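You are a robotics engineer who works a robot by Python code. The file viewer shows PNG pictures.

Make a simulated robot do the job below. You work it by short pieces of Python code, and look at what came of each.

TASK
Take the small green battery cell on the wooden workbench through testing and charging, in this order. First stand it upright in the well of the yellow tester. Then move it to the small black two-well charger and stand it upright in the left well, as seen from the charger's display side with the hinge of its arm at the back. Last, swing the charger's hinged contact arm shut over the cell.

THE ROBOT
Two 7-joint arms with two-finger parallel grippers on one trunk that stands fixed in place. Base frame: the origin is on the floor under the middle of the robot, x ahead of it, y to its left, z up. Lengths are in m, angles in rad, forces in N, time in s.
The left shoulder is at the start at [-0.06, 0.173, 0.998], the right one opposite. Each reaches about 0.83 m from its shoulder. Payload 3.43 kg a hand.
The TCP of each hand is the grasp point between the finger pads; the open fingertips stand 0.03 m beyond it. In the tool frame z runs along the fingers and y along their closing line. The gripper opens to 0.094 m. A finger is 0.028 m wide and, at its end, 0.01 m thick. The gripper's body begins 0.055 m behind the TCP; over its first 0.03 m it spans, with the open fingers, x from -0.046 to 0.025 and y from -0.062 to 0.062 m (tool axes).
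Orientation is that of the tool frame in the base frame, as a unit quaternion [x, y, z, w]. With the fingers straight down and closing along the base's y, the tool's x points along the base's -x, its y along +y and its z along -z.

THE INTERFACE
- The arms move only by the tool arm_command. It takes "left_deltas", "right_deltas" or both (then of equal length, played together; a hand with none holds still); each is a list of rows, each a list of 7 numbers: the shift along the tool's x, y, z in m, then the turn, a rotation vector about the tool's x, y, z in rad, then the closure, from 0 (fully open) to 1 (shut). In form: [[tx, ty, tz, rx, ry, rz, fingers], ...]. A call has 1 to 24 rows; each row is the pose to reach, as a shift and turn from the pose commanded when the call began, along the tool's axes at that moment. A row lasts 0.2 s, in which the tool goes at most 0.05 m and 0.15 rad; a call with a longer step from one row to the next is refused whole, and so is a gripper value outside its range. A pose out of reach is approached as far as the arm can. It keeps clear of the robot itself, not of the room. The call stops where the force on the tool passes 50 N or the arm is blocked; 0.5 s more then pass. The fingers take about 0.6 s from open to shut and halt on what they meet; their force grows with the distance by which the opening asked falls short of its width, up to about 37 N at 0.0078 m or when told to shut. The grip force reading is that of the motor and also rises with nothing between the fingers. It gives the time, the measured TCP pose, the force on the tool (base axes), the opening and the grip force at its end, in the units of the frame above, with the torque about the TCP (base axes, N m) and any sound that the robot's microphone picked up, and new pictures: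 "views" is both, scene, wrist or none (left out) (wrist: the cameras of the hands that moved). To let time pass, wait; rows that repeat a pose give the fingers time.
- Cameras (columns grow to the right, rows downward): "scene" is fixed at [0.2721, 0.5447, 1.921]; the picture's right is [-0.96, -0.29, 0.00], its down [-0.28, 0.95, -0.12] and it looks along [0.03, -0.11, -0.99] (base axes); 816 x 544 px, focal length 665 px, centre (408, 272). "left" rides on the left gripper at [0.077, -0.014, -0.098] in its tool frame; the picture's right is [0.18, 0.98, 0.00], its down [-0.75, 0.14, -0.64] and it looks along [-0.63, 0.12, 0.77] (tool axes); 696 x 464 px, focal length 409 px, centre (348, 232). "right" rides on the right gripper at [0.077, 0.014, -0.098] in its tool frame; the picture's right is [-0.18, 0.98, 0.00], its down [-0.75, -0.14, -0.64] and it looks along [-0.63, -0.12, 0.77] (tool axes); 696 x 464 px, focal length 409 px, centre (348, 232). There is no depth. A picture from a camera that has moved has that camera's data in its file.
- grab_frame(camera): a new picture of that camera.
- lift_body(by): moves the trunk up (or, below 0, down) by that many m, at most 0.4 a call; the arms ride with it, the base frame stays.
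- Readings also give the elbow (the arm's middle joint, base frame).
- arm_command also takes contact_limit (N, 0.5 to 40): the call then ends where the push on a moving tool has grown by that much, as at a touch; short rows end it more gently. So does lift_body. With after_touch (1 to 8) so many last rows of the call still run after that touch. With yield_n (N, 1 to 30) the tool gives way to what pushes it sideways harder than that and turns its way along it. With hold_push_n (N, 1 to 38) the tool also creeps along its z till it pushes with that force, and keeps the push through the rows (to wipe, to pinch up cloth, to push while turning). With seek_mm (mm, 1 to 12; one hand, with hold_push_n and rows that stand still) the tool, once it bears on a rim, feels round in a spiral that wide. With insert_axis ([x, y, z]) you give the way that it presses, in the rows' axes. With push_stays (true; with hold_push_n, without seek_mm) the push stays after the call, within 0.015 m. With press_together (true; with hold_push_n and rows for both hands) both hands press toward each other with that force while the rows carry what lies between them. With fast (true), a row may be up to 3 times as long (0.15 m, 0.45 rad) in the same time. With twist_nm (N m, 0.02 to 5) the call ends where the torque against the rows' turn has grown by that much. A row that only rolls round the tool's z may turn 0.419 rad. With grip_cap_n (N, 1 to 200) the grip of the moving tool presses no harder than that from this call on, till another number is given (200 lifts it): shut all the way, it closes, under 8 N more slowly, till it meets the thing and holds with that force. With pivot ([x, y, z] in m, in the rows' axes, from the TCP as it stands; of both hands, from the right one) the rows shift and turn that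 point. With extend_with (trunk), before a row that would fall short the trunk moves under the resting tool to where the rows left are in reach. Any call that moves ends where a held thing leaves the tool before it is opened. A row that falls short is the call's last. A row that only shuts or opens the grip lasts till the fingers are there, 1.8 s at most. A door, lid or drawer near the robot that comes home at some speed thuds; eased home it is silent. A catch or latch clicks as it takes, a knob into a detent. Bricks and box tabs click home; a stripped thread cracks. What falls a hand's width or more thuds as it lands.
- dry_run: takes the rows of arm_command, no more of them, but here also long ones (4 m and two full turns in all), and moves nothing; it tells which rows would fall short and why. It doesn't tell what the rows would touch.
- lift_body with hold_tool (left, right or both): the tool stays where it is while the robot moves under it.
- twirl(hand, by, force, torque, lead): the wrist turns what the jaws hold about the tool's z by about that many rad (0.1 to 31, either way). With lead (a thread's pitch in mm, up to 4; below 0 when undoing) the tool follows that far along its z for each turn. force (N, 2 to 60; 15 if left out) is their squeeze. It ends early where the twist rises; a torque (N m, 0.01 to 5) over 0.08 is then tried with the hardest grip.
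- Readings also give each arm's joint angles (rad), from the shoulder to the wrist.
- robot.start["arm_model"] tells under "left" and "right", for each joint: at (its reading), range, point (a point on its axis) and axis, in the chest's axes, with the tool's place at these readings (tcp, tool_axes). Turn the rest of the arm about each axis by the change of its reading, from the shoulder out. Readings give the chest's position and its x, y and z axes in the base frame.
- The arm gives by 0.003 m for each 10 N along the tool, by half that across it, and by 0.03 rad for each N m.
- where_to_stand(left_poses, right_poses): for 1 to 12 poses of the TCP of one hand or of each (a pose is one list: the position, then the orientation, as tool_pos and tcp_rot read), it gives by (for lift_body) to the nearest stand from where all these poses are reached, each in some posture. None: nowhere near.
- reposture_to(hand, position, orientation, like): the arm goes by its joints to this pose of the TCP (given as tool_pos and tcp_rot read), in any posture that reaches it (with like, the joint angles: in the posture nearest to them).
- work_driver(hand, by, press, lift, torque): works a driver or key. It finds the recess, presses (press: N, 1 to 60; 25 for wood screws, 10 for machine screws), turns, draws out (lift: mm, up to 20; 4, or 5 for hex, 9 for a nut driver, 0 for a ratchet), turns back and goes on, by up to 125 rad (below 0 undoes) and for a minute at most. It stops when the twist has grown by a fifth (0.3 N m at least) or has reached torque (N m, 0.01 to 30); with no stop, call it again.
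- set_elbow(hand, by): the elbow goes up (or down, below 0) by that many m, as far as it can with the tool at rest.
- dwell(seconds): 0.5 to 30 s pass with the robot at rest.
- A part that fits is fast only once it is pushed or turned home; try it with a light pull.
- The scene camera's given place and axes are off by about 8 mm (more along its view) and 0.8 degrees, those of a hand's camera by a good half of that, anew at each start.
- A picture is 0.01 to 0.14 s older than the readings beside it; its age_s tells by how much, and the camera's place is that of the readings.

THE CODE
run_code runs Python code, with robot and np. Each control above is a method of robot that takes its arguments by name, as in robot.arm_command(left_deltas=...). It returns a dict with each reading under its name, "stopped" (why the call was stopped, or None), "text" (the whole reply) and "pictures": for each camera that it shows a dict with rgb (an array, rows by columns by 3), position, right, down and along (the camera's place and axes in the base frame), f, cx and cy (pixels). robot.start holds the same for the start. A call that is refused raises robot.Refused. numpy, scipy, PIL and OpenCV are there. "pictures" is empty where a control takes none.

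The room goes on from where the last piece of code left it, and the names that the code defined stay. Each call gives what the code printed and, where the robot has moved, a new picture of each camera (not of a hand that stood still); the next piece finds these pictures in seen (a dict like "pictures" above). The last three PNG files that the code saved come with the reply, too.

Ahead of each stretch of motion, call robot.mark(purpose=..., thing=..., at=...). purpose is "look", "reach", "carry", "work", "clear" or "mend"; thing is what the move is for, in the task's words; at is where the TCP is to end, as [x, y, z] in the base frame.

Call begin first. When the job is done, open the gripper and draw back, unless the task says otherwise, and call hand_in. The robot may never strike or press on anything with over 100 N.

Request:
begin()

```text
The code runs in /workdir/runs/start0.
time: 0.0
left_tool_pos: [0.1826, 0.2361, 1.2643]
left_tcp_rot: [0.0, 1.0, 0.001, 0.001]
left_force: [-0.5, -0.1, -0.1]
left_ft_torque: [0.0, -0.02, 0.0]
left_opening: 0.0936
left_gripper_force: 0.1
left_joint angles: [0.709, -0.41, 0.674, 1.319, -0.094, 1.972, -0.124]
left_elbow: [-0.0761, 0.1987, 1.3212]
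right_tool_pos: [0.2957, 0.0158, 1.1495]
right_tcp_rot: [0.0, 1.0, 0.0, -0.001]
right_force: [0.2, 0.0, 0.1]
right_ft_torque: [0.0, 0.01, 0.0]
right_opening: 0.0939
right_gripper_force: 0.0
right_joint angles: [-0.885, 0.328, -0.103, 1.29, -0.319, 1.663, 0.75]
right_elbow: [0.0751, -0.1767, 1.2902]
trunk travel left (down, up): [-0.275, 0.06]
chest position: [-0.0898, 0.0003, 1.0019]
chest axes: [[0.9891, 0.0, -0.1472], [0.0, 1.0, 0.0], [0.1472, 0.0, 0.9891]]
at 0 s; pictures: scene, right, left
```

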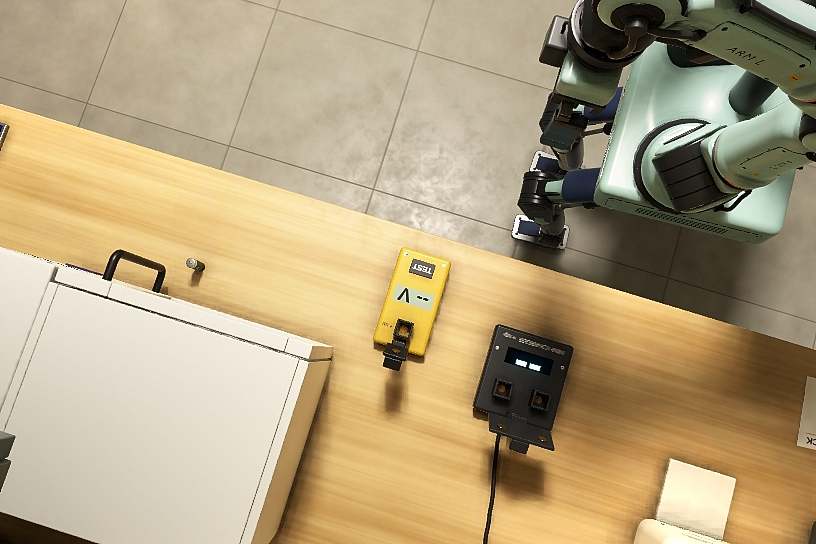

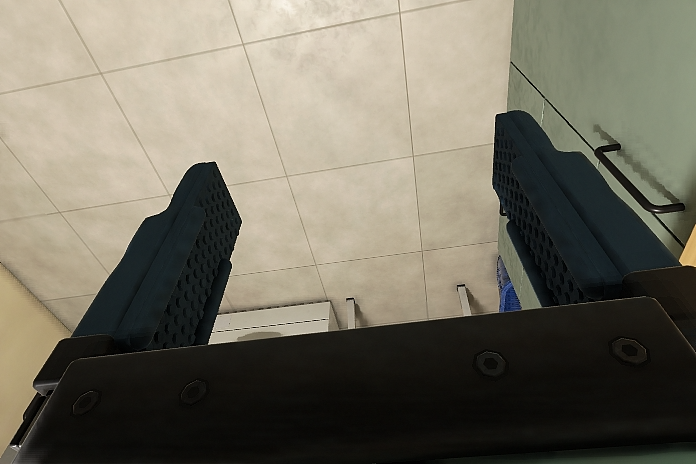

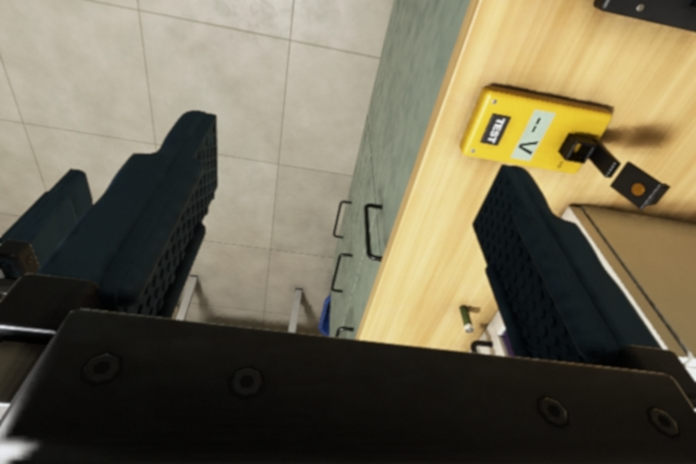

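```python
from PIL import Image
import json
s=robot.start
for k,v in s.items():
    if k=='pictures':
        for c,p in v.items():
            print(c,{a:(b if a!='rgb' else b.shape) for a,b in p.items()})
    elif k!='text': print(k,v)
def crop(p,box,sc,name):
    im=Image.fromarray(p['rgb'] if isinstance(p,dict) else p).crop(box)
    im=im.resize((im.width*sc,im.height*sc),Image.BICUBIC); im.save(name)
P0=s['pictures']
crop(P0['scene'],(350,230,600,480),4,'a.png')
crop(P0['scene'],(90,220,250,320),7,'b.png')
crop(P0['left'],(420,0,696,370),3,'c.png')
```

```text
stopped None
time 0.0
left_tool_pos [0.1826, 0.2361, 1.2643]
left_tcp_rot [0.0, 1.0, 0.001, 0.001]
left_force [-0.5, -0.1, -0.1]
left_ft_torque [0.0, -0.02, 0.0]
left_opening 0.0936
left_gripper_force 0.1
left_joint angles [0.709, -0.41, 0.674, 1.319, -0.094, 1.972, -0.124]
left_elbow [-0.0761, 0.1987, 1.3212]
right_tool_pos [0.2957, 0.0158, 1.1495]
right_tcp_rot [0.0, 1.0, 0.0, -0.001]
right_force [0.2, 0.0, 0.1]
right_ft_torque [0.0, 0.01, 0.0]
right_opening 0.0939
right_gripper_force 0.0
right_joint angles [-0.885, 0.328, -0.103, 1.29, -0.319, 1.663, 0.75]
right_elbow [0.0751, -0.1767, 1.2902]
trunk travel left (down, up) [-0.275, 0.06]
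chest position [-0.0898, 0.0003, 1.0019]
chest axes [[0.9891, 0.0, -0.1472], [0.0, 1.0, 0.0], [0.1472, 0.0, 0.9891]]
scene {'position': array([0.2721, 0.5447, 1.921 ]), 'right': array([-0.9583, -0.2858,  0.    ]), 'down': array([-0.2838,  0.9514, -0.1193]), 'along': array([ 0.0341, -0.1143, -0.9929]), 'f': 665.4, 'cx': 408.0, 'cy': 272.0, 'age_s': 0.052, 'rgb': (544, 816, 3)}
right {'position': array([0.2205, 0.0291, 1.2487]), 'right': array([1.833e-01, 9.831e-01, 4.000e-04]), 'down': array([ 0.754 , -0.1408,  0.6416]), 'along': array([ 0.6308, -0.1173, -0.767 ]), 'f': 408.8, 'cx': 348.0, 'cy': 232.0, 'age_s': 0.037, 'rgb': (464, 696, 3)}
left {'position': array([0.1044, 0.2212, 1.3629]), 'right': array([-1.837e-01,  9.830e-01,  4.000e-04]), 'down': array([0.7529, 0.1404, 0.6429]), 'along': array([ 0.6319,  0.1185, -0.7659]), 'f': 408.8, 'cx': 348.0, 'cy': 232.0, 'age_s': 0.026, 'rgb': (464, 696, 3)}
arm_model {'left': {'at': [0.70825, -0.40945, 0.67457, 1.31929, -0.09442, 1.97222, -0.12409], 'range': [[-2.25147, 2.25147], [-1.46608, 2.05949], [-2.56563, 2.56563], [0.03491, 2.56563], [-2.86234, 2.86234], [-2.00713, 2.00713], [-3.00197, 3.00197]], 'point': [[0.03, 0.1192, -0.1485], [0.03, 0.1734, 0.0], [0.0008, 0.1803, 0.0919], [-0.0337, 0.1999, 0.3169], [0.028, 0.2123, 0.3967], [0.199, 0.2353, 0.5024], [0.2094, 0.2354, 0.4331]], 'axis': [[0.0, 0.3429, 0.9394], [-0.6505, 0.7134, -0.2604], [0.3023, -0.0713, -0.9506], [-0.0729, 0.9925, -0.0977], [-0.8453, -0.1135, -0.5221], [-0.1225, 0.9923, -0.0174], [-0.1484, -0.001, 0.9889]], 'slides': [False, False, False, False, False, False, False], 'tcp': [0.2295, 0.2355, 0.2996], 'tool_axes': [[-0.9889, 0.0001, -0.1484], [0.0, 1.0, 0.001], [0.1484, 0.001, -0.9889]]}, 'right': {'at': [-0.88436, 0.32742, -0.10332, 1.29032, -0.31957, 1.664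, 0.75032], 'range': [[-2.25147, 2.25147], [-1.46608, 2.05949], [-2.56563, 2.56563], [0.03491, 2.56563], [-2.86234, 2.86234], [-2.00713, 2.00713], [-3.00197, 3.00197]], 'point': [[0.03, -0.1192, -0.1485], [0.03, -0.1734, 0.0], [0.0497, -0.1822, 0.0943], [0.1197, -0.1768, 0.3117], [0.1873, -0.1224, 0.3646], [0.3303, 0.0149, 0.405], [0.3407, 0.0149, 0.3358]], 'axis': [[0.0, 0.3429, -0.9394], [-0.7735, 0.5954, 0.2173], [0.2038, -0.091, 0.9748], [-0.7075, 0.6745, 0.2109], [0.7067, 0.6788, 0.1995], [-0.6744, 0.7316, -0.1004], [0.1475, 0.0002, -0.9891]], 'slides': [False, False, False, False, False, False, False], 'tcp': [0.3606, 0.015, 0.2023], 'tool_axes': [[-0.9891, 0.0001, -0.1475], [0.0001, 1.0, 0.0002], [0.1475, 0.0002, -0.9891]]}}
at 0 s; pictures: a.png, b.png, c.png
```

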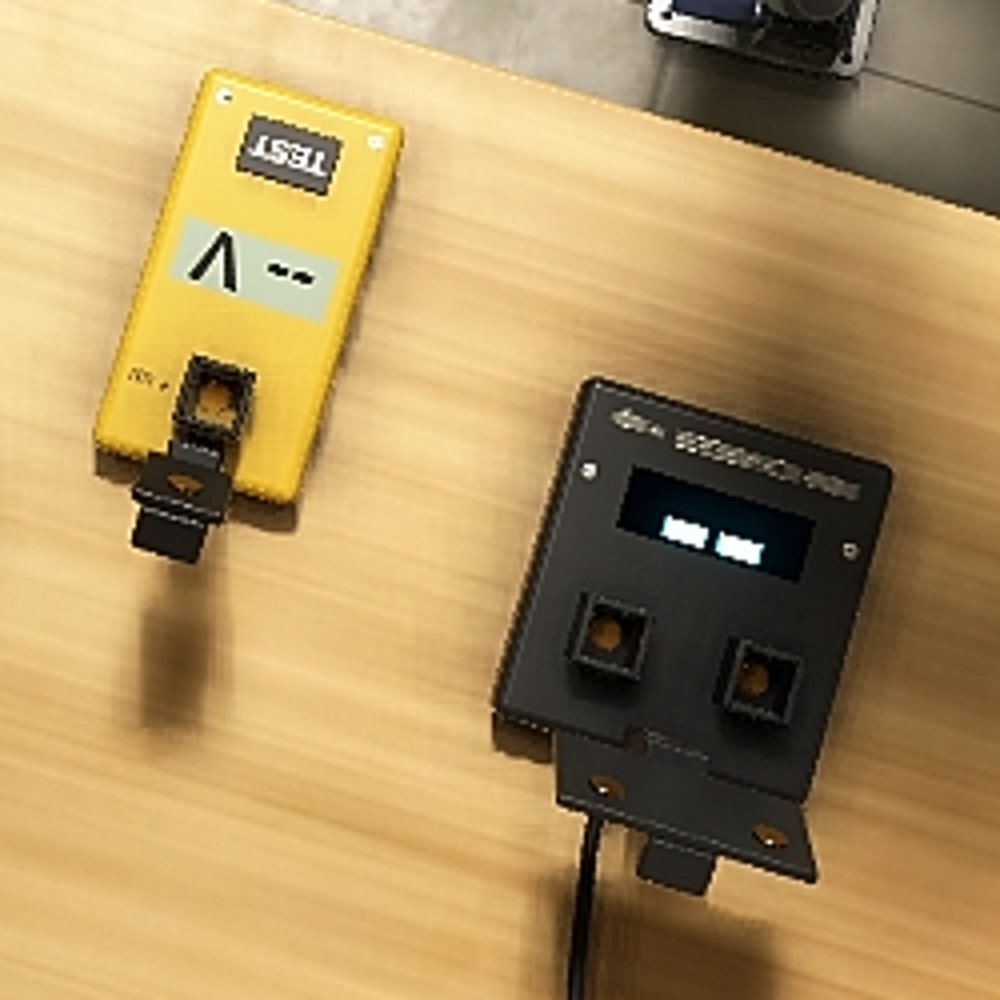

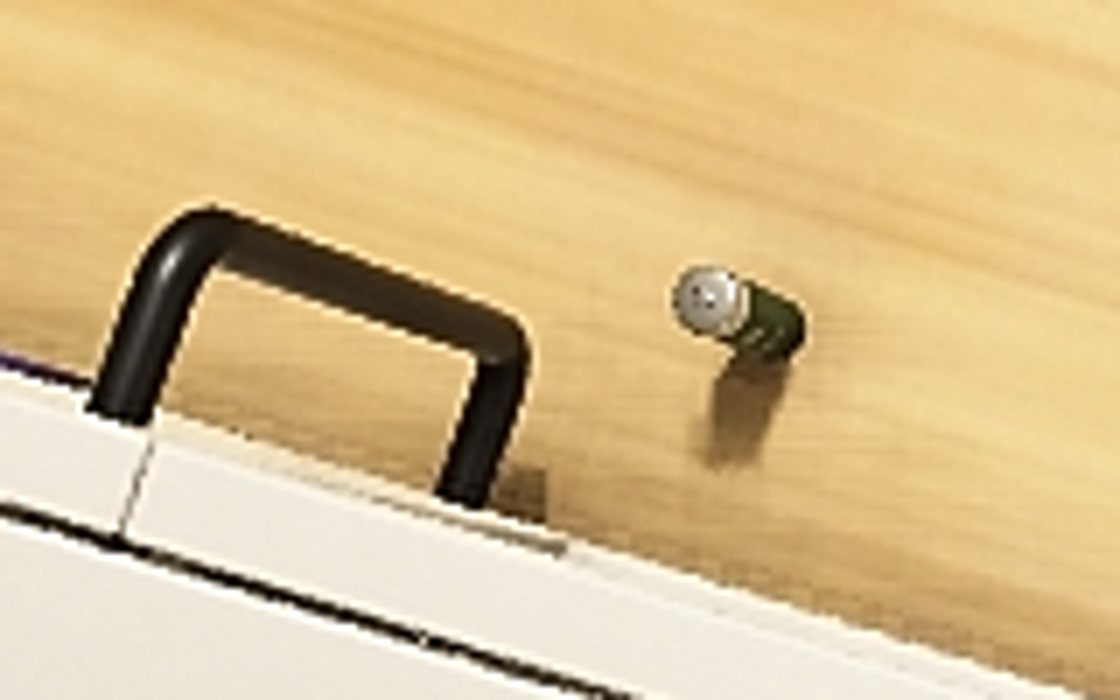

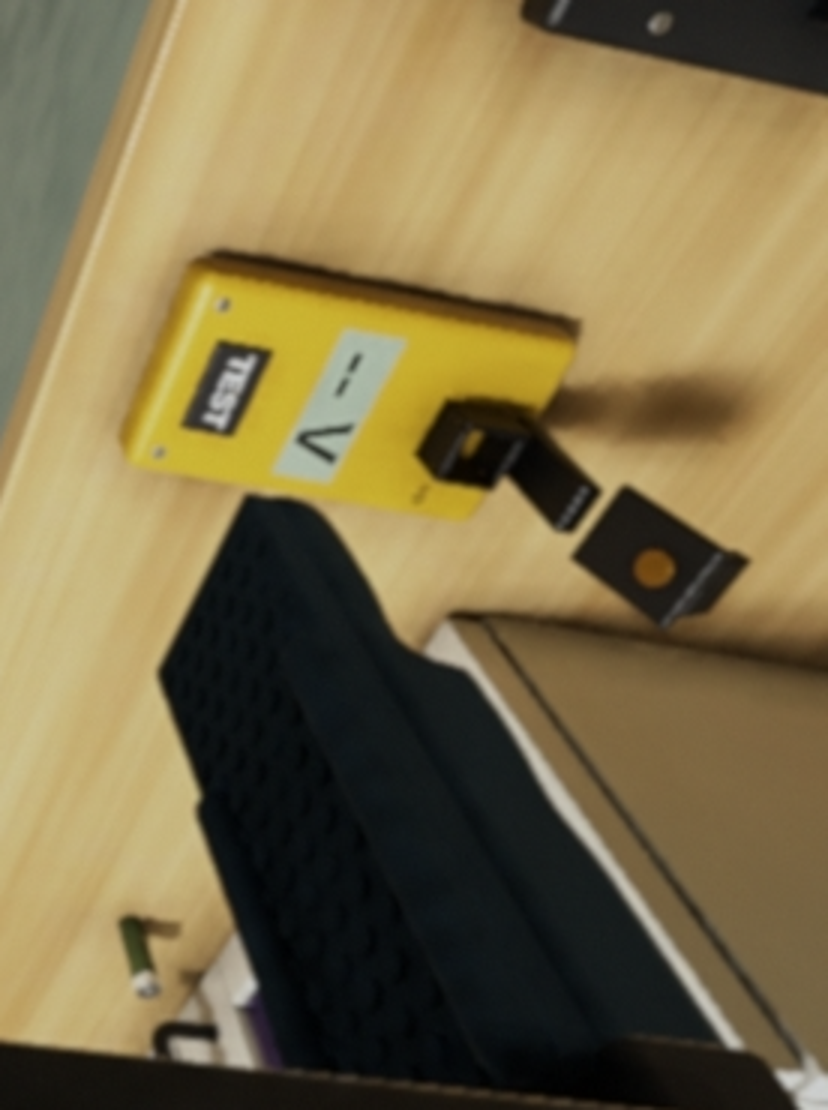

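```python
from scipy.spatial.transform import Rotation as R
def ray(p,u,v):
    d=np.array(p['along'])+np.array(p['right'])*(u-p['cx'])/p['f']+np.array(p['down'])*(v-p['cy'])/p['f']
    return np.array(p['position']),d/np.linalg.norm(d)
def tri(*obs):
    A=np.zeros((3,3));b=np.zeros(3);rs=[]
    for p,u,v in obs:
        o,d=ray(p,u,v);M=np.eye(3)-np.outer(d,d);A+=M;b+=M@o;rs.append((o,M))
    x=np.linalg.solve(A,b)
    return x.round(4),[round(float(np.linalg.norm(M@(x-o))),4) for o,M in rs]
def onz(p,u,v,z):
    o,d=ray(p,u,v);return (o+d*(z-o[2])/d[2]).round(4)
def proj(p,x):
    d=np.array(x)-np.array(p['position']);z=d@p['along']
    return np.array([p['cx']+p['f']*(d@p['right'])/z,p['cy']+p['f']*(d@p['down'])/z]).round(1)
S=P0['scene'];L=P0['left']
sa=lambda x,y:(S,350+x/4,230+y/4)
sb=lambda x,y:(S,90+x/7,220+y/7)
lc=lambda x,y:(L,420+x/3,y/3)
print('cell top',tri(sb(706,299),lc(147,988)))
print('cell bot',tri(sb(772,330),lc(130,925)))
print('screw1',tri(sa(224,96),lc(158,453)))
print('screw2',tri(sa(376,142),lc(223,305)))
print('test',tri(sa(289,155),lc(226,390)))
print('well top',tri(sa(213,398),lc(483,455)))
print('contact',tri(sa(184,484),lc(654,568)))
print('chg screw',tri(sa(589,470),lc(659,22)))
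print('corner white',tri((S,333,346),lc(448,618)))
print('handle',tri(sb(215,225),lc(165,1035)), tri(sb(515,335),lc(165,1035)))
```

```text
cell top (array([0.6113, 0.5139, 0.9552]), [0.0036, 0.0036])
cell bot (array([0.611 , 0.5144, 0.9115]), [0.0032, 0.0032])
screw1 (array([0.3138, 0.4078, 0.9314]), [0.0037, 0.0037])
screw2 (array([0.2533, 0.4083, 0.9312]), [0.0045, 0.0045])
test (array([0.2835, 0.4224, 0.9326]), [0.0042, 0.0042])
well top (array([0.2834, 0.5182, 0.9529]), [0.0052, 0.0052])
contact (array([0.2836, 0.5503, 1.0186]), [0.0048, 0.0048])
chg screw (array([0.1428, 0.5025, 0.9362]), [0.0055, 0.0055])
corner white (array([0.3769, 0.5717, 0.9187]), [0.0063, 0.0063])
handle (array([0.7047, 0.5454, 0.9346]), [0.0283, 0.0283]) (array([0.6432, 0.5338, 0.962 ]), [0.0052, 0.0052])
at 0 s; pictures: none, as the robot has not moved
```

```python
Rr=P0['right']
crop(Rr,(60,140,280,360),4,'a.png')
crop(Rr,(460,90,696,330),4,'b.png')
crop(S,(490,0,720,260),4,'c.png')
print(onz(S,540,399,0.955),onz(S,502,389,0.955))
for z in (0.9,0.91):
    print([onz(S,u,v,z) for u,v in [(0,104),(400,225),(816,349),(333,346),(330,362),(275,544)]])
```

```text
[0.0722 0.5548 0.955 ] [0.1281 0.5567 0.955 ]
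[array([1.0074, 0.3546, 0.9   ]), array([0.3402, 0.36  , 0.9   ]), array([-0.3226,  0.3627,  0.9   ]), array([0.3843, 0.5688, 0.9   ]), array([0.3814, 0.5932, 0.9   ]), array([0.3796, 0.8699, 0.9   ])]
[array([1.0002, 0.3565, 0.91  ]), array([0.3395, 0.3618, 0.91  ]), array([-0.3167,  0.3645,  0.91  ]), array([0.3832, 0.5685, 0.91  ]), array([0.3804, 0.5927, 0.91  ]), array([0.3785, 0.8667, 0.91  ])]
at 0 s; pictures: a.png, b.png, c.png
```

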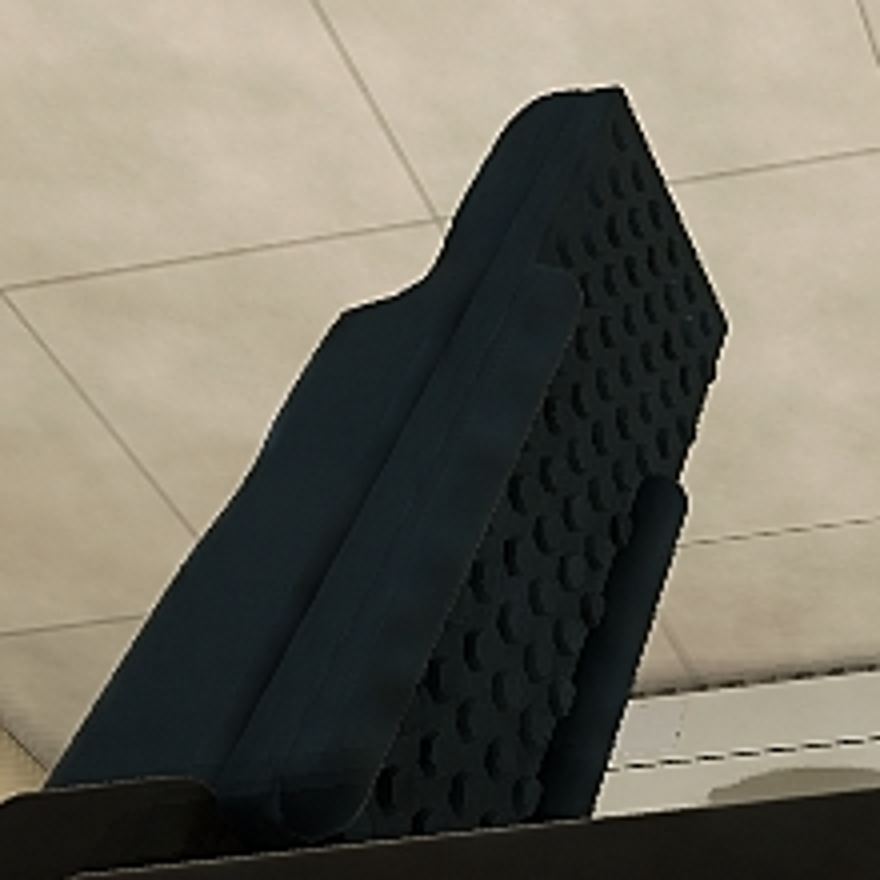

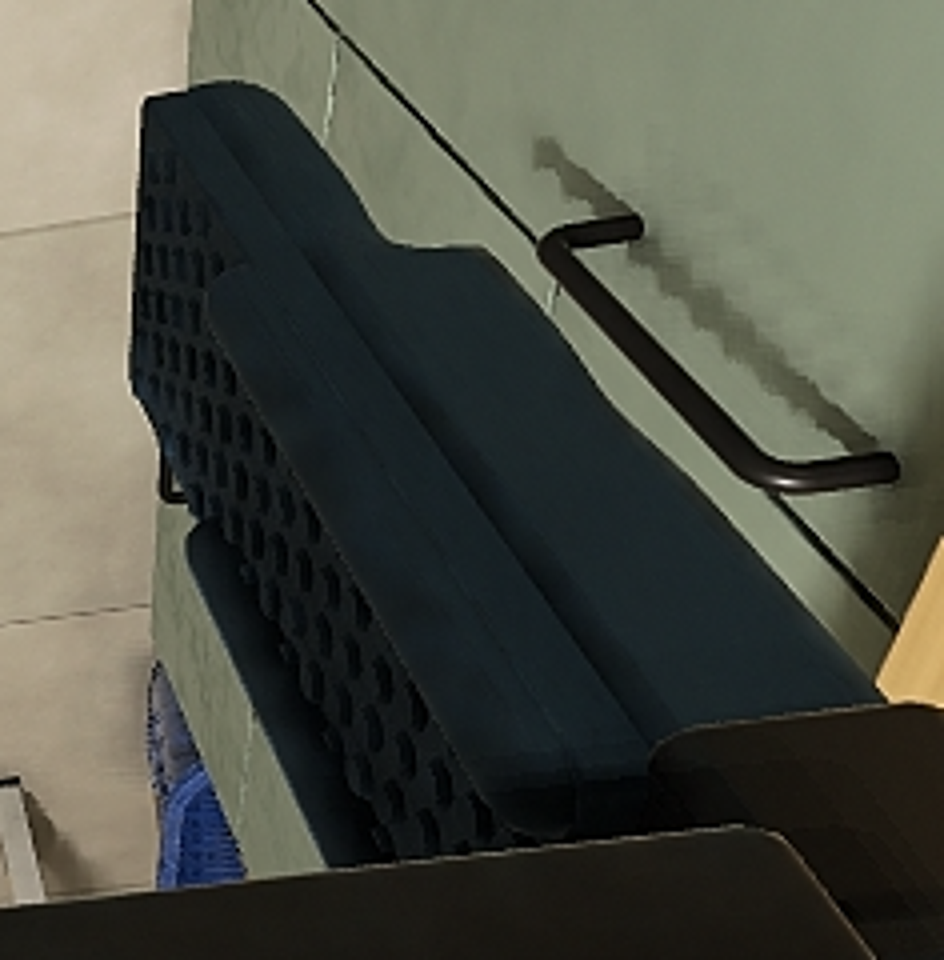

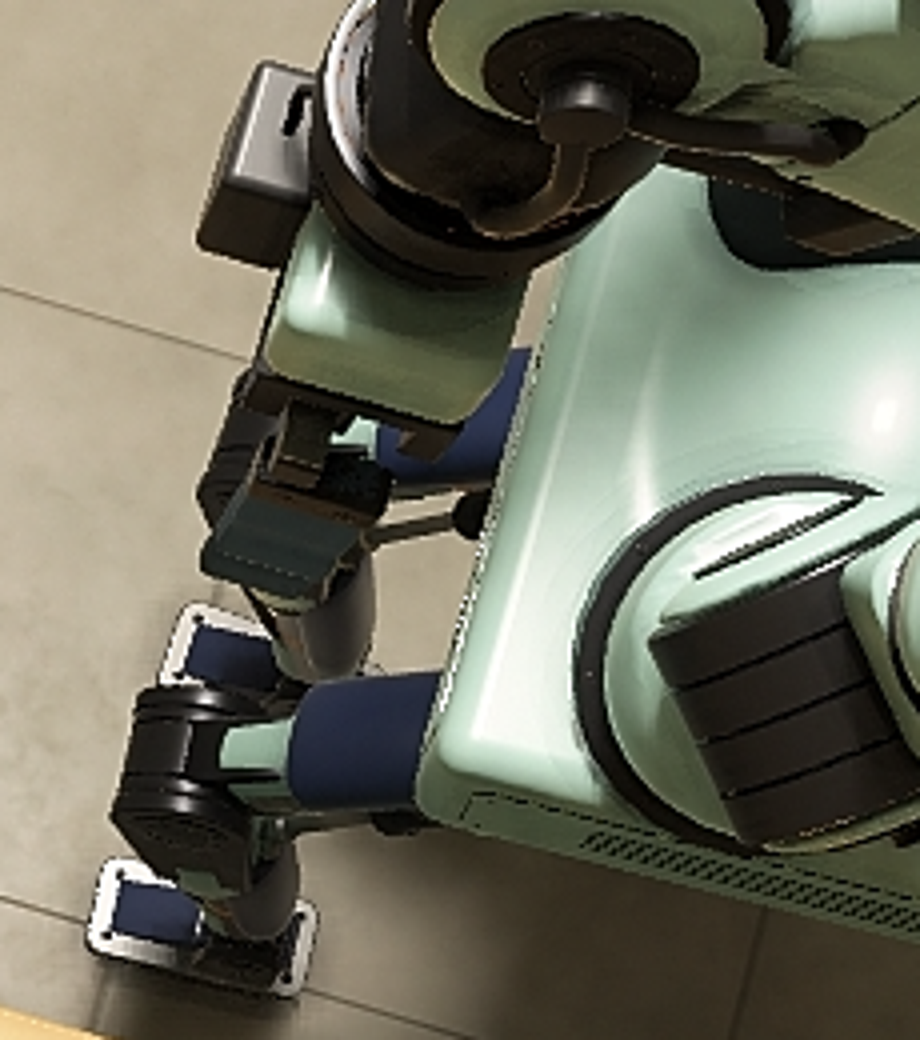

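```python
def Rof(q): return R.from_quat(q).as_matrix()
def tool_on_y(p,pos,q,u,v,y):
    o,d=ray(p,u,v);M=Rof(q);o=M.T@(o-np.array(pos));d=M.T@d
    return (o+d*(y-o[1])/d[1]).round(4)
for x,y in [(624,88),(727,325),(580,290),(685,490),(355,810),(600,800)]:
    print('R-',tool_on_y(Rr,s['right_tool_pos'],s['right_tcp_rot'],60+x/4,140+y/4,-0.047))
for x,y in [(145,98),(131,385),(208,300),(187,540),(490,800)]:
    print('R+',tool_on_y(Rr,s['right_tool_pos'],s['right_tcp_rot'],460+x/4,90+y/4,0.047))
for x,y in [(247,497),(160,672),(198,805)]:
    print('L+',tool_on_y(L,s['left_tool_pos'],s['left_tcp_rot'],420+x/3,y/3,0.047))
def ori(head,tilt,camtop=False):
    h=np.radians(head);t=np.radians(tilt)
    M=R.from_euler('z',h).as_matrix()@R.from_euler('y',-t).as_matrix()@np.diag([-1,1,-1.])
    if camtop: M=M@np.diag([-1,-1,1.])
    return M
print(ori(90,45))
def pose(p,M): return [float(a) for a in p]+[float(a) for a in R.from_matrix(M).as_quat()]
for ct in (False,True):
  for tilt in (20,30,45,60,75):
    for head in (10,30,50,70,90):
        try:
            r=robot.where_to_stand(left_poses=[pose([0.605,0.508,0.965],ori(head,tilt,ct))])
            print(ct,tilt,head,r['text'][:150].replace('\n',' | '))
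        except Exception as e: print(ct,tilt,head,e)
```

```text
R- [ 0.0102 -0.047   0.0296]
R- [-0.0169 -0.047   0.0288]
R- [ 0.0048 -0.047   0.0067]
R- [-0.0185 -0.047   0.0069]
R- [ 0.0045 -0.047  -0.0428]
R- [-0.02   -0.047  -0.0251]
R+ [0.0173 0.047  0.0155]
R+ [-0.0084  0.047   0.0154]
R+ [ 0.01    0.047  -0.0013]
R+ [-0.0118  0.047  -0.001 ]
R+ [ 0.0087  0.047  -0.0458]
L+ [0.0198 0.047  0.0169]
L+ [-0.005   0.047   0.0171]
L+ [-0.007   0.047  -0.0037]
[[-1.57009246e-16 -1.00000000e+00  1.57009246e-16]
 [-7.07106781e-01  2.22044605e-16  7.07106781e-01]
 [-7.07106781e-01  0.00000000e+00 -7.07106781e-01]]
False 20 10 by: None
False 20 30 by: None
False 20 50 by: None
False 20 70 by: None
False 20 90 by: None
False 30 10 by: None
False 30 30 by: None
False 30 50 by: None
False 30 70 by: None
False 30 90 by: None
False 45 10 by: None
False 45 30 by: None
False 45 50 by: None
False 45 70 by: None
False 45 90 by: None
False 60 10 by: 0.0
False 60 30 by: 0.0
False 60 50 by: 0.0
False 60 70 by: None
False 60 90 by: None
False 75 10 by: 0.0
False 75 30 by: 0.0
False 75 50 by: 0.0
False 75 70 by: None
False 75 90 by: None
True 20 10 by: None
True 20 30 by: None
True 20 50 by: None
True 20 70 by: None
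True 20 90 by: None
True 30 10 by: None
True 30 30 by: None
True 30 50 by: None
True 30 70 by: None
True 30 90 by: None
True 45 10 by: None
True 45 30 by: None
True 45 50 by: None
True 45 70 by: None
True 45 90 by: None
True 60 10 by: 0.0
True 60 30 by: 0.0
True 60 50 by: 0.0
True 60 70 by: None
True 60 90 by: None
True 75 10 by: 0.0
True 75 30 by: 0.0
True 75 50 by: 0.0
True 75 70 by: None
True 75 90 by: None
at 0 s; pictures: scene
```

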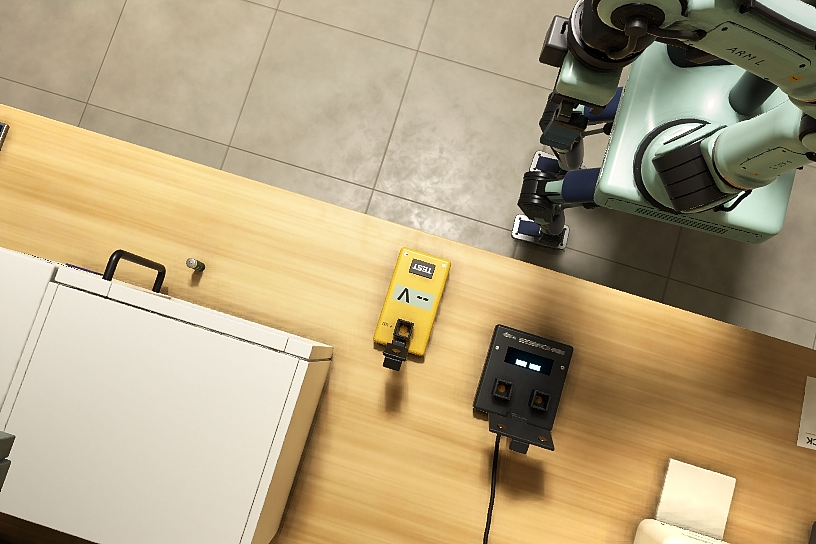

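```python
from scipy.spatial.transform import Slerp
cmd={'p':np.array(s['left_tool_pos']),'M':Rof(s['left_tcp_rot'])}
def rows_of(poses,base=None):
    b=base or cmd
    return [[float(a) for a in np.r_[b['M'].T@(np.array(p)-b['p']),R.from_matrix(b['M'].T@M).as_rotvec(),g]] for p,M,g in poses]
def ease(n,a=0.25):
    t=np.linspace(0,1,1001);v=np.minimum(1,np.minimum(t,1-t)/a);c=np.cumsum(v);c=(c-c[0])/(c[-1]-c[0])
    return np.interp(np.arange(1,n+1)/n,t,c)
def bez(pts,t):
    pts=[np.array(p,float) for p in pts]
    while len(pts)>1: pts=[a*(1-t)+b*t for a,b in zip(pts[:-1],pts[1:])]
    return pts[0]
def path(pts,M1,g0,g1,n,base=None,a=0.25):
    b=base or cmd
    sl=Slerp([0,1],R.from_matrix([b['M'],M1]))
    return [(bez([b['p']]+list(pts),t),sl(min(t,1)).as_matrix(),g0+(g1-g0)*t) for t in ease(n,a)]
def steps(poses,base=None):
    b=base or cmd;pp,pm=b['p'],b['M'];d=[];r=[]
    for p,M,g in poses:
        d.append(np.linalg.norm(p-pp));r.append(R.from_matrix(pm.T@M).magnitude());pp,pm=p,M
    return round(max(d),4),round(max(r),4)
log=[]
def show(r):
    print({k:r[k] for k in r if k.startswith('left') or k in('stopped','time','sound','chest position')})
def go(poses,**kw):
    r=robot.arm_command(left_deltas=rows_of(poses),**kw)
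    if r['stopped'] is None: cmd['p'],cmd['M']=np.array(poses[-1][0]),poses[-1][1]
    else: cmd['p'],cmd['M']=np.array(r['left_tool_pos']),Rof(r['left_tcp_rot'])
    log.append(r);print(r['text'][:900]) if r['stopped'] else show(r)
    print('err mm',((np.array(r['left_tool_pos'])-poses[-1][0])*1000).round(1),'rot',R.from_matrix(Rof(r['left_tcp_rot'])@poses[-1][1].T).as_rotvec().round(4))
    return r
Mg=ori(45,60,True)
pg=np.array([0.5997,0.5027,0.962])
pre=pg-0.10*Mg[:,2]
print(pre)
P=path([[0.36,0.30,1.2],pre],Mg,0,0.5,24,a=0.2)
print(steps(P))
print(robot.dry_run(left_deltas=rows_of(P))['text'])
Mt=ori(90,60,True)
P2=[P[7],P[15],P[-1],(pg,Mg,.5),(pg+[-0.02,-0.02,0.05],Mg,.5),(np.array([0.2835,0.45,1.03]),Mt,.5),(np.array([0.2835,0.502,0.985]),Mt,.5),(np.array([0.2835,0.49,1.03]),Mt,.5),(np.array([0.072,0.49,1.03]),Mt,.5),(np.array([0.072,0.539,0.985]),Mt,.5)]
print(robot.dry_run(left_deltas=rows_of(P2))['text'])
```

```text
[0.53846276 0.44146276 1.012     ]
(np.float64(0.0288), 0.1284)
every row is in reach
left hand would fall short: row 9, 10 (row 9: joint 4 at its end (1 is at the shoulder); short by 0.019 m and 0.0 rad; another posture of the arm reaches the last pose; with extend_with the robot looks for a place from which the rows are in reach)
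at 0 s; pictures: scene
```

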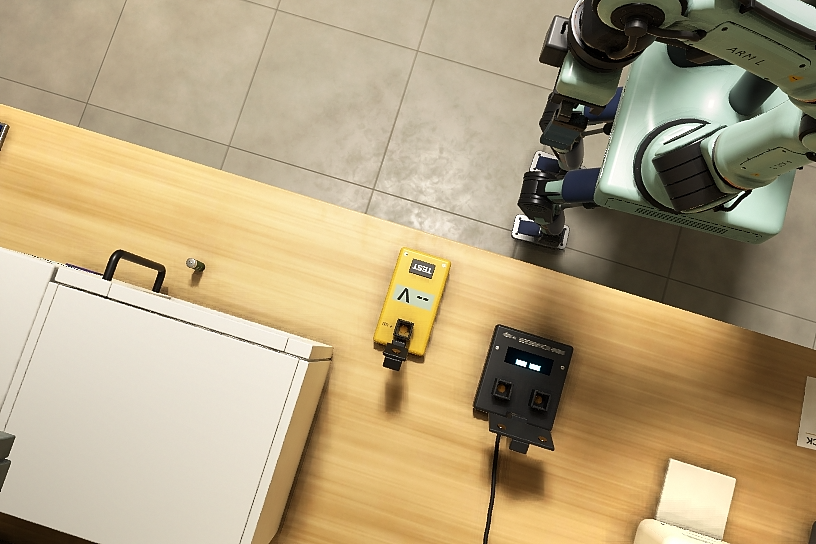

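```python
am=s['arm_model']['left']
def fk(q,cp=s['chest position'],ca=s['chest axes']):
    Rm=np.eye(3);t=np.zeros(3);pts=[]
    for i in range(7):
        a=np.array(am['axis'][i]);a/=np.linalg.norm(a);p=np.array(am['point'][i])
        pts.append(Rm@p+t)
        Ri=R.from_rotvec(a*(q[i]-am['at'][i])).as_matrix()
        t=Rm@(p-Ri@p)+t;Rm=Rm@Ri
    C=np.array(ca).T
    return C@(Rm@am['tcp']+t)+cp, C@Rm@np.array(am['tool_axes']).T, [C@p+cp for p in pts]
q0=np.array(s['left_joint angles'])
print(fk(q0)[0],fk(q0)[1].round(3))
for q4 in (0.035,0.2,0.4,0.6,0.8,2.3,2.45,2.565):
    q=q0.copy();q[3]=q4;pts=fk(q)[2];print(q4,np.linalg.norm(pts[5]-pts[1]).round(4))
print(pts[1])
def tcp_for(axis_xy,ztip,head,tilt,h=0.010):
    M=ori(head,tilt,True);f=np.array([np.cos(np.radians(head)),np.sin(np.radians(head)),0])
    return np.array([axis_xy[0],axis_xy[1],ztip])+h*f-0.03*M[:,2],M
for tilt in (50,53,56,60):
    out=[]
    for xy,z,hd in [((0.611,0.514),0.947,35),((0.611,0.514),0.947,45),((0.2835,0.518),0.972,90),((0.072,0.555),0.975,90),((0.072,0.555),0.975,100),((0.072,0.555),0.975,110),((0.072,0.51),1.02,100),((0.072,0.51),1.02,110)]:
        p,M=tcp_for(xy,z,hd,tilt);out.append(np.linalg.norm(p-0.205*M[:,2]-pts[1]).round(3))
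    print(tilt,[float(o) for o in out])
```

```text
[0.18126035 0.23595632 1.26457405] [[-1.    -0.001  0.002]
 [-0.001  1.     0.001]
 [-0.002  0.001 -1.   ]]
0.035 0.6211
0.2 0.6239
0.4 0.6217
0.6 0.6133
0.8 0.5988
2.3 0.3189
2.45 0.278
2.565 0.2456
[-0.060127  0.1737    0.997484]
50 [0.593, 0.602, 0.405, 0.28, 0.297, 0.319, 0.291, 0.312]
53 [0.584, 0.593, 0.399, 0.27, 0.289, 0.312, 0.282, 0.305]
56 [0.576, 0.585, 0.393, 0.261, 0.28, 0.305, 0.273, 0.297]
60 [0.566, 0.576, 0.386, 0.248, 0.27, 0.297, 0.261, 0.288]
at 0 s; pictures: none, as the robot has not moved
```

```python
TILT=56
pg,Mg=tcp_for((0.611,0.514),0.947,45,TILT)
pre=pg-0.10*Mg[:,2]
P=path([[0.36,0.30,1.2],pre],Mg,0,0.5,24,a=0.2)
pt,Mt=tcp_for((0.2835,0.518),0.972,90,TILT)
pc,Mc=tcp_for((0.072,0.555),0.975,97,TILT)
P2=[P[7],P[15],P[-1],(pg,Mg,.5),(pg+[-0.02,-0.02,0.05],Mg,.5),(pt+[0,-0.05,0.05],Mt,.5),(pt,Mt,.5),(pt+[0,-0.01,0.05],Mt,.5),(pc+[0,-0.04,0.05],Mc,.5),(pc,Mc,.5)]
d1=robot.dry_run(left_deltas=rows_of(P))['text'];d2=robot.dry_run(left_deltas=rows_of(P2))['text']
print(steps(P),d1,d2,pre)
if d1.startswith('every') and d2.startswith('every'):
    robot.mark(purpose='reach',thing='green battery cell',at=[float(a) for a in pg])
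    r=go(P)
```

```text
(np.float64(0.0288), 0.1277) every row is in reach every row is in reach [0.54186272 0.44486272 1.01969508]
{'stopped': None, 'time': 5.5, 'left_tool_pos': [0.5405, 0.4442, 1.02], 'left_tcp_rot': [0.816, 0.34, 0.433, -0.179], 'left_force': [0.1, -0.1, 0.0], 'left_ft_torque': [0.01, 0.01, -0.01], 'left_opening': 0.0473, 'left_gripper_force': 0.0, 'left_joint angles': [0.771, 0.572, 0.969, 1.396, -1.852, 0.993, -1.688], 'left_elbow': [0.1262, 0.3701, 1.179], "left joints allow a turn about the tool's z of": [1.222, -5.236], 'chest position': [-0.0897, 0.0003, 1.0023]}
err mm [-1.4 -0.7  0.3] rot [-0.0035  0.0002  0.003 ]
at 5 s; pictures: scene, left
```

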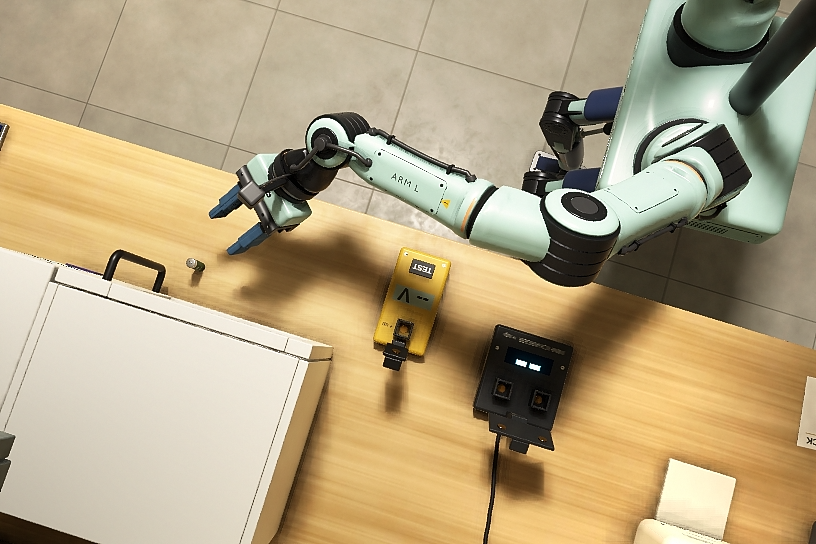

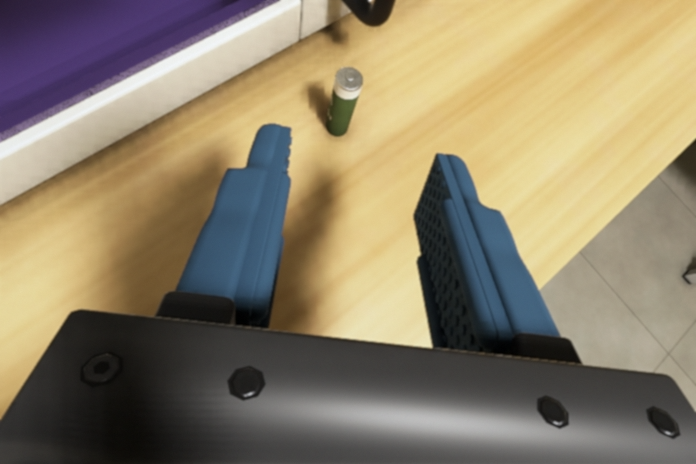

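```python
L1=seen['left'];S1=seen['scene'];r1=r
crop(L1,(300,50,400,150),9,'a.png')
crop(L1,(220,110,520,290),4,'b.png')
crop(S1,(170,130,340,290),6,'c.png')
print({k:v for k,v in L1.items() if k!='rgb'})
print(proj(L1,[0.611,0.514,0.955]),proj(L1,[0.611,0.514,0.91]))
```

```text
{'position': array([0.5024, 0.4286, 1.1378]), 'right': array([ 0.7667, -0.6226,  0.1569]), 'down': array([-0.5755, -0.7747, -0.2622]), 'along': array([ 0.2848,  0.1108, -0.9522]), 'f': 408.8, 'cx': 348.0, 'cy': 232.0, 'age_s': 0.027}
[350.7  78.1] [339.  122.5]
at 5 s; pictures: a.png, b.png, c.png
```

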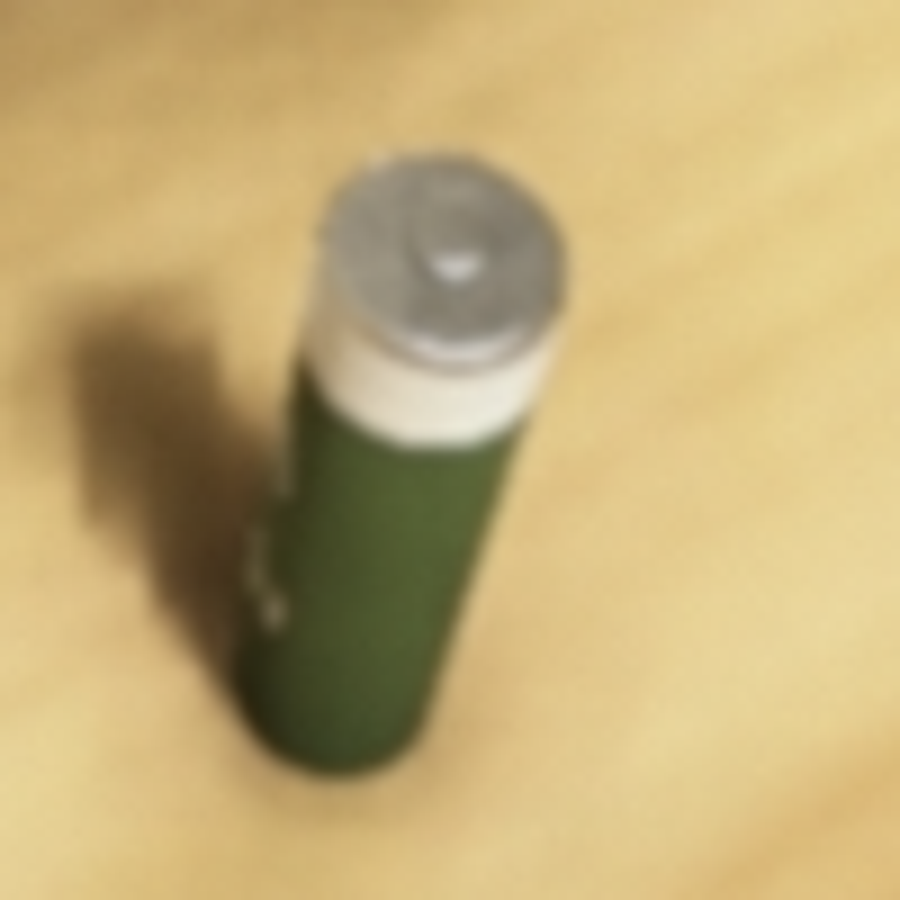

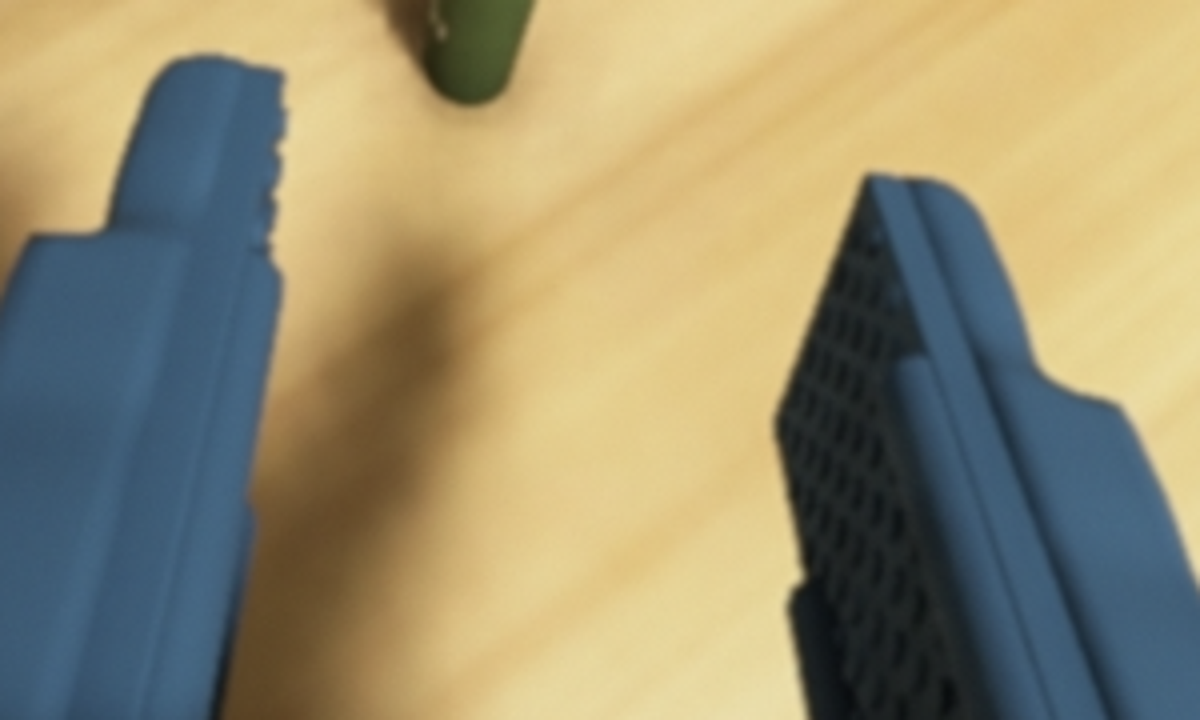

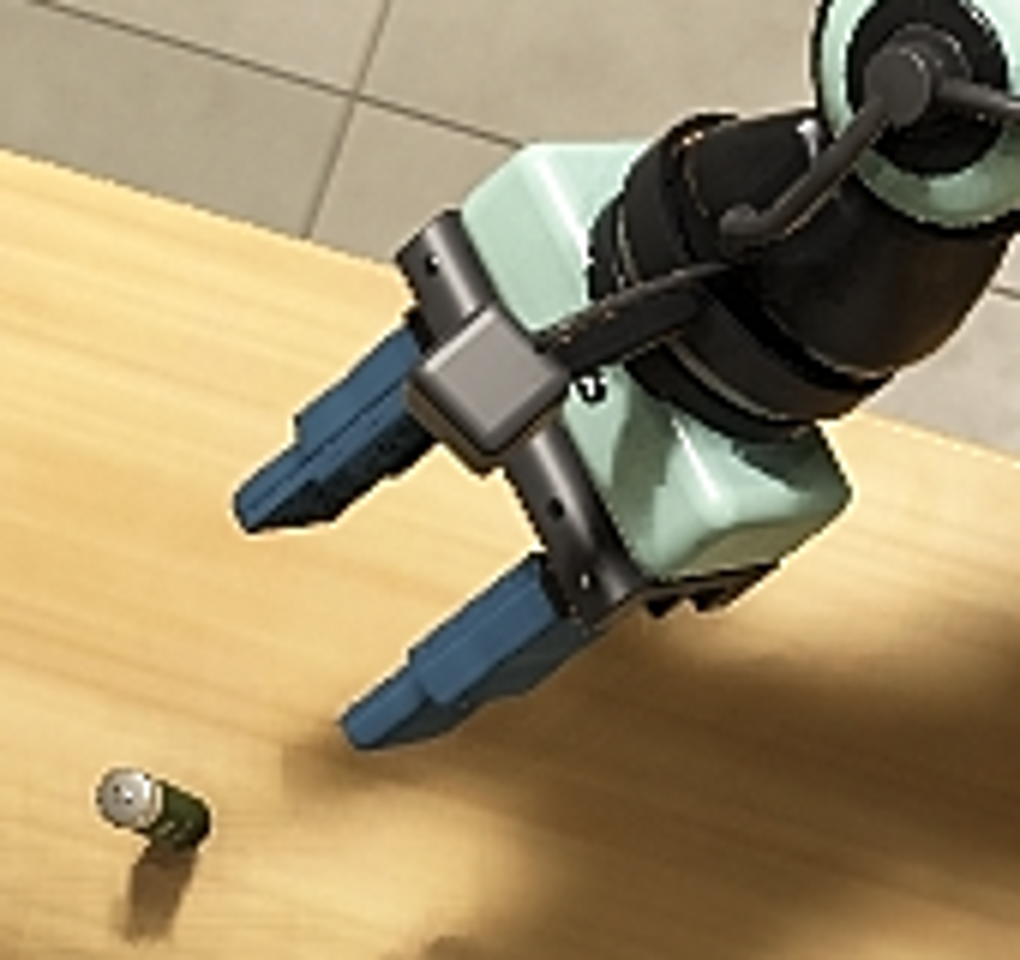

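```python
from scipy.optimize import least_squares
def camrot(p): 
    M=np.array([p['right'],p['down'],p['along']]).T
    return R.from_matrix(M).as_matrix()
# nominal camera in tool frame
def toolpose_from(r): return np.array(r['left_tool_pos']),Rof(r['left_tcp_rot'])
for rr,pp in ((s,L),(r1,L1)):
    tp,tM=toolpose_from(rr);print((tM.T@(pp['position']-tp)).round(4),(tM.T@camrot(pp)).round(4).tolist())
crop(L,(170,90,250,250),6,'a.png');crop(L,(450,140,550,280),7,'b.png')
```

```text
[ 0.078  -0.0147 -0.0988] [[0.1837, -0.7542, -0.6304], [0.983, 0.1417, 0.1169], [0.0011, -0.6411, 0.7674]]
[ 0.0762 -0.0158 -0.0975] [[0.1835, -0.7534, -0.6314], [0.983, 0.1374, 0.1217], [-0.0049, -0.643, 0.7658]]
at 5 s; pictures: a.png, b.png
```

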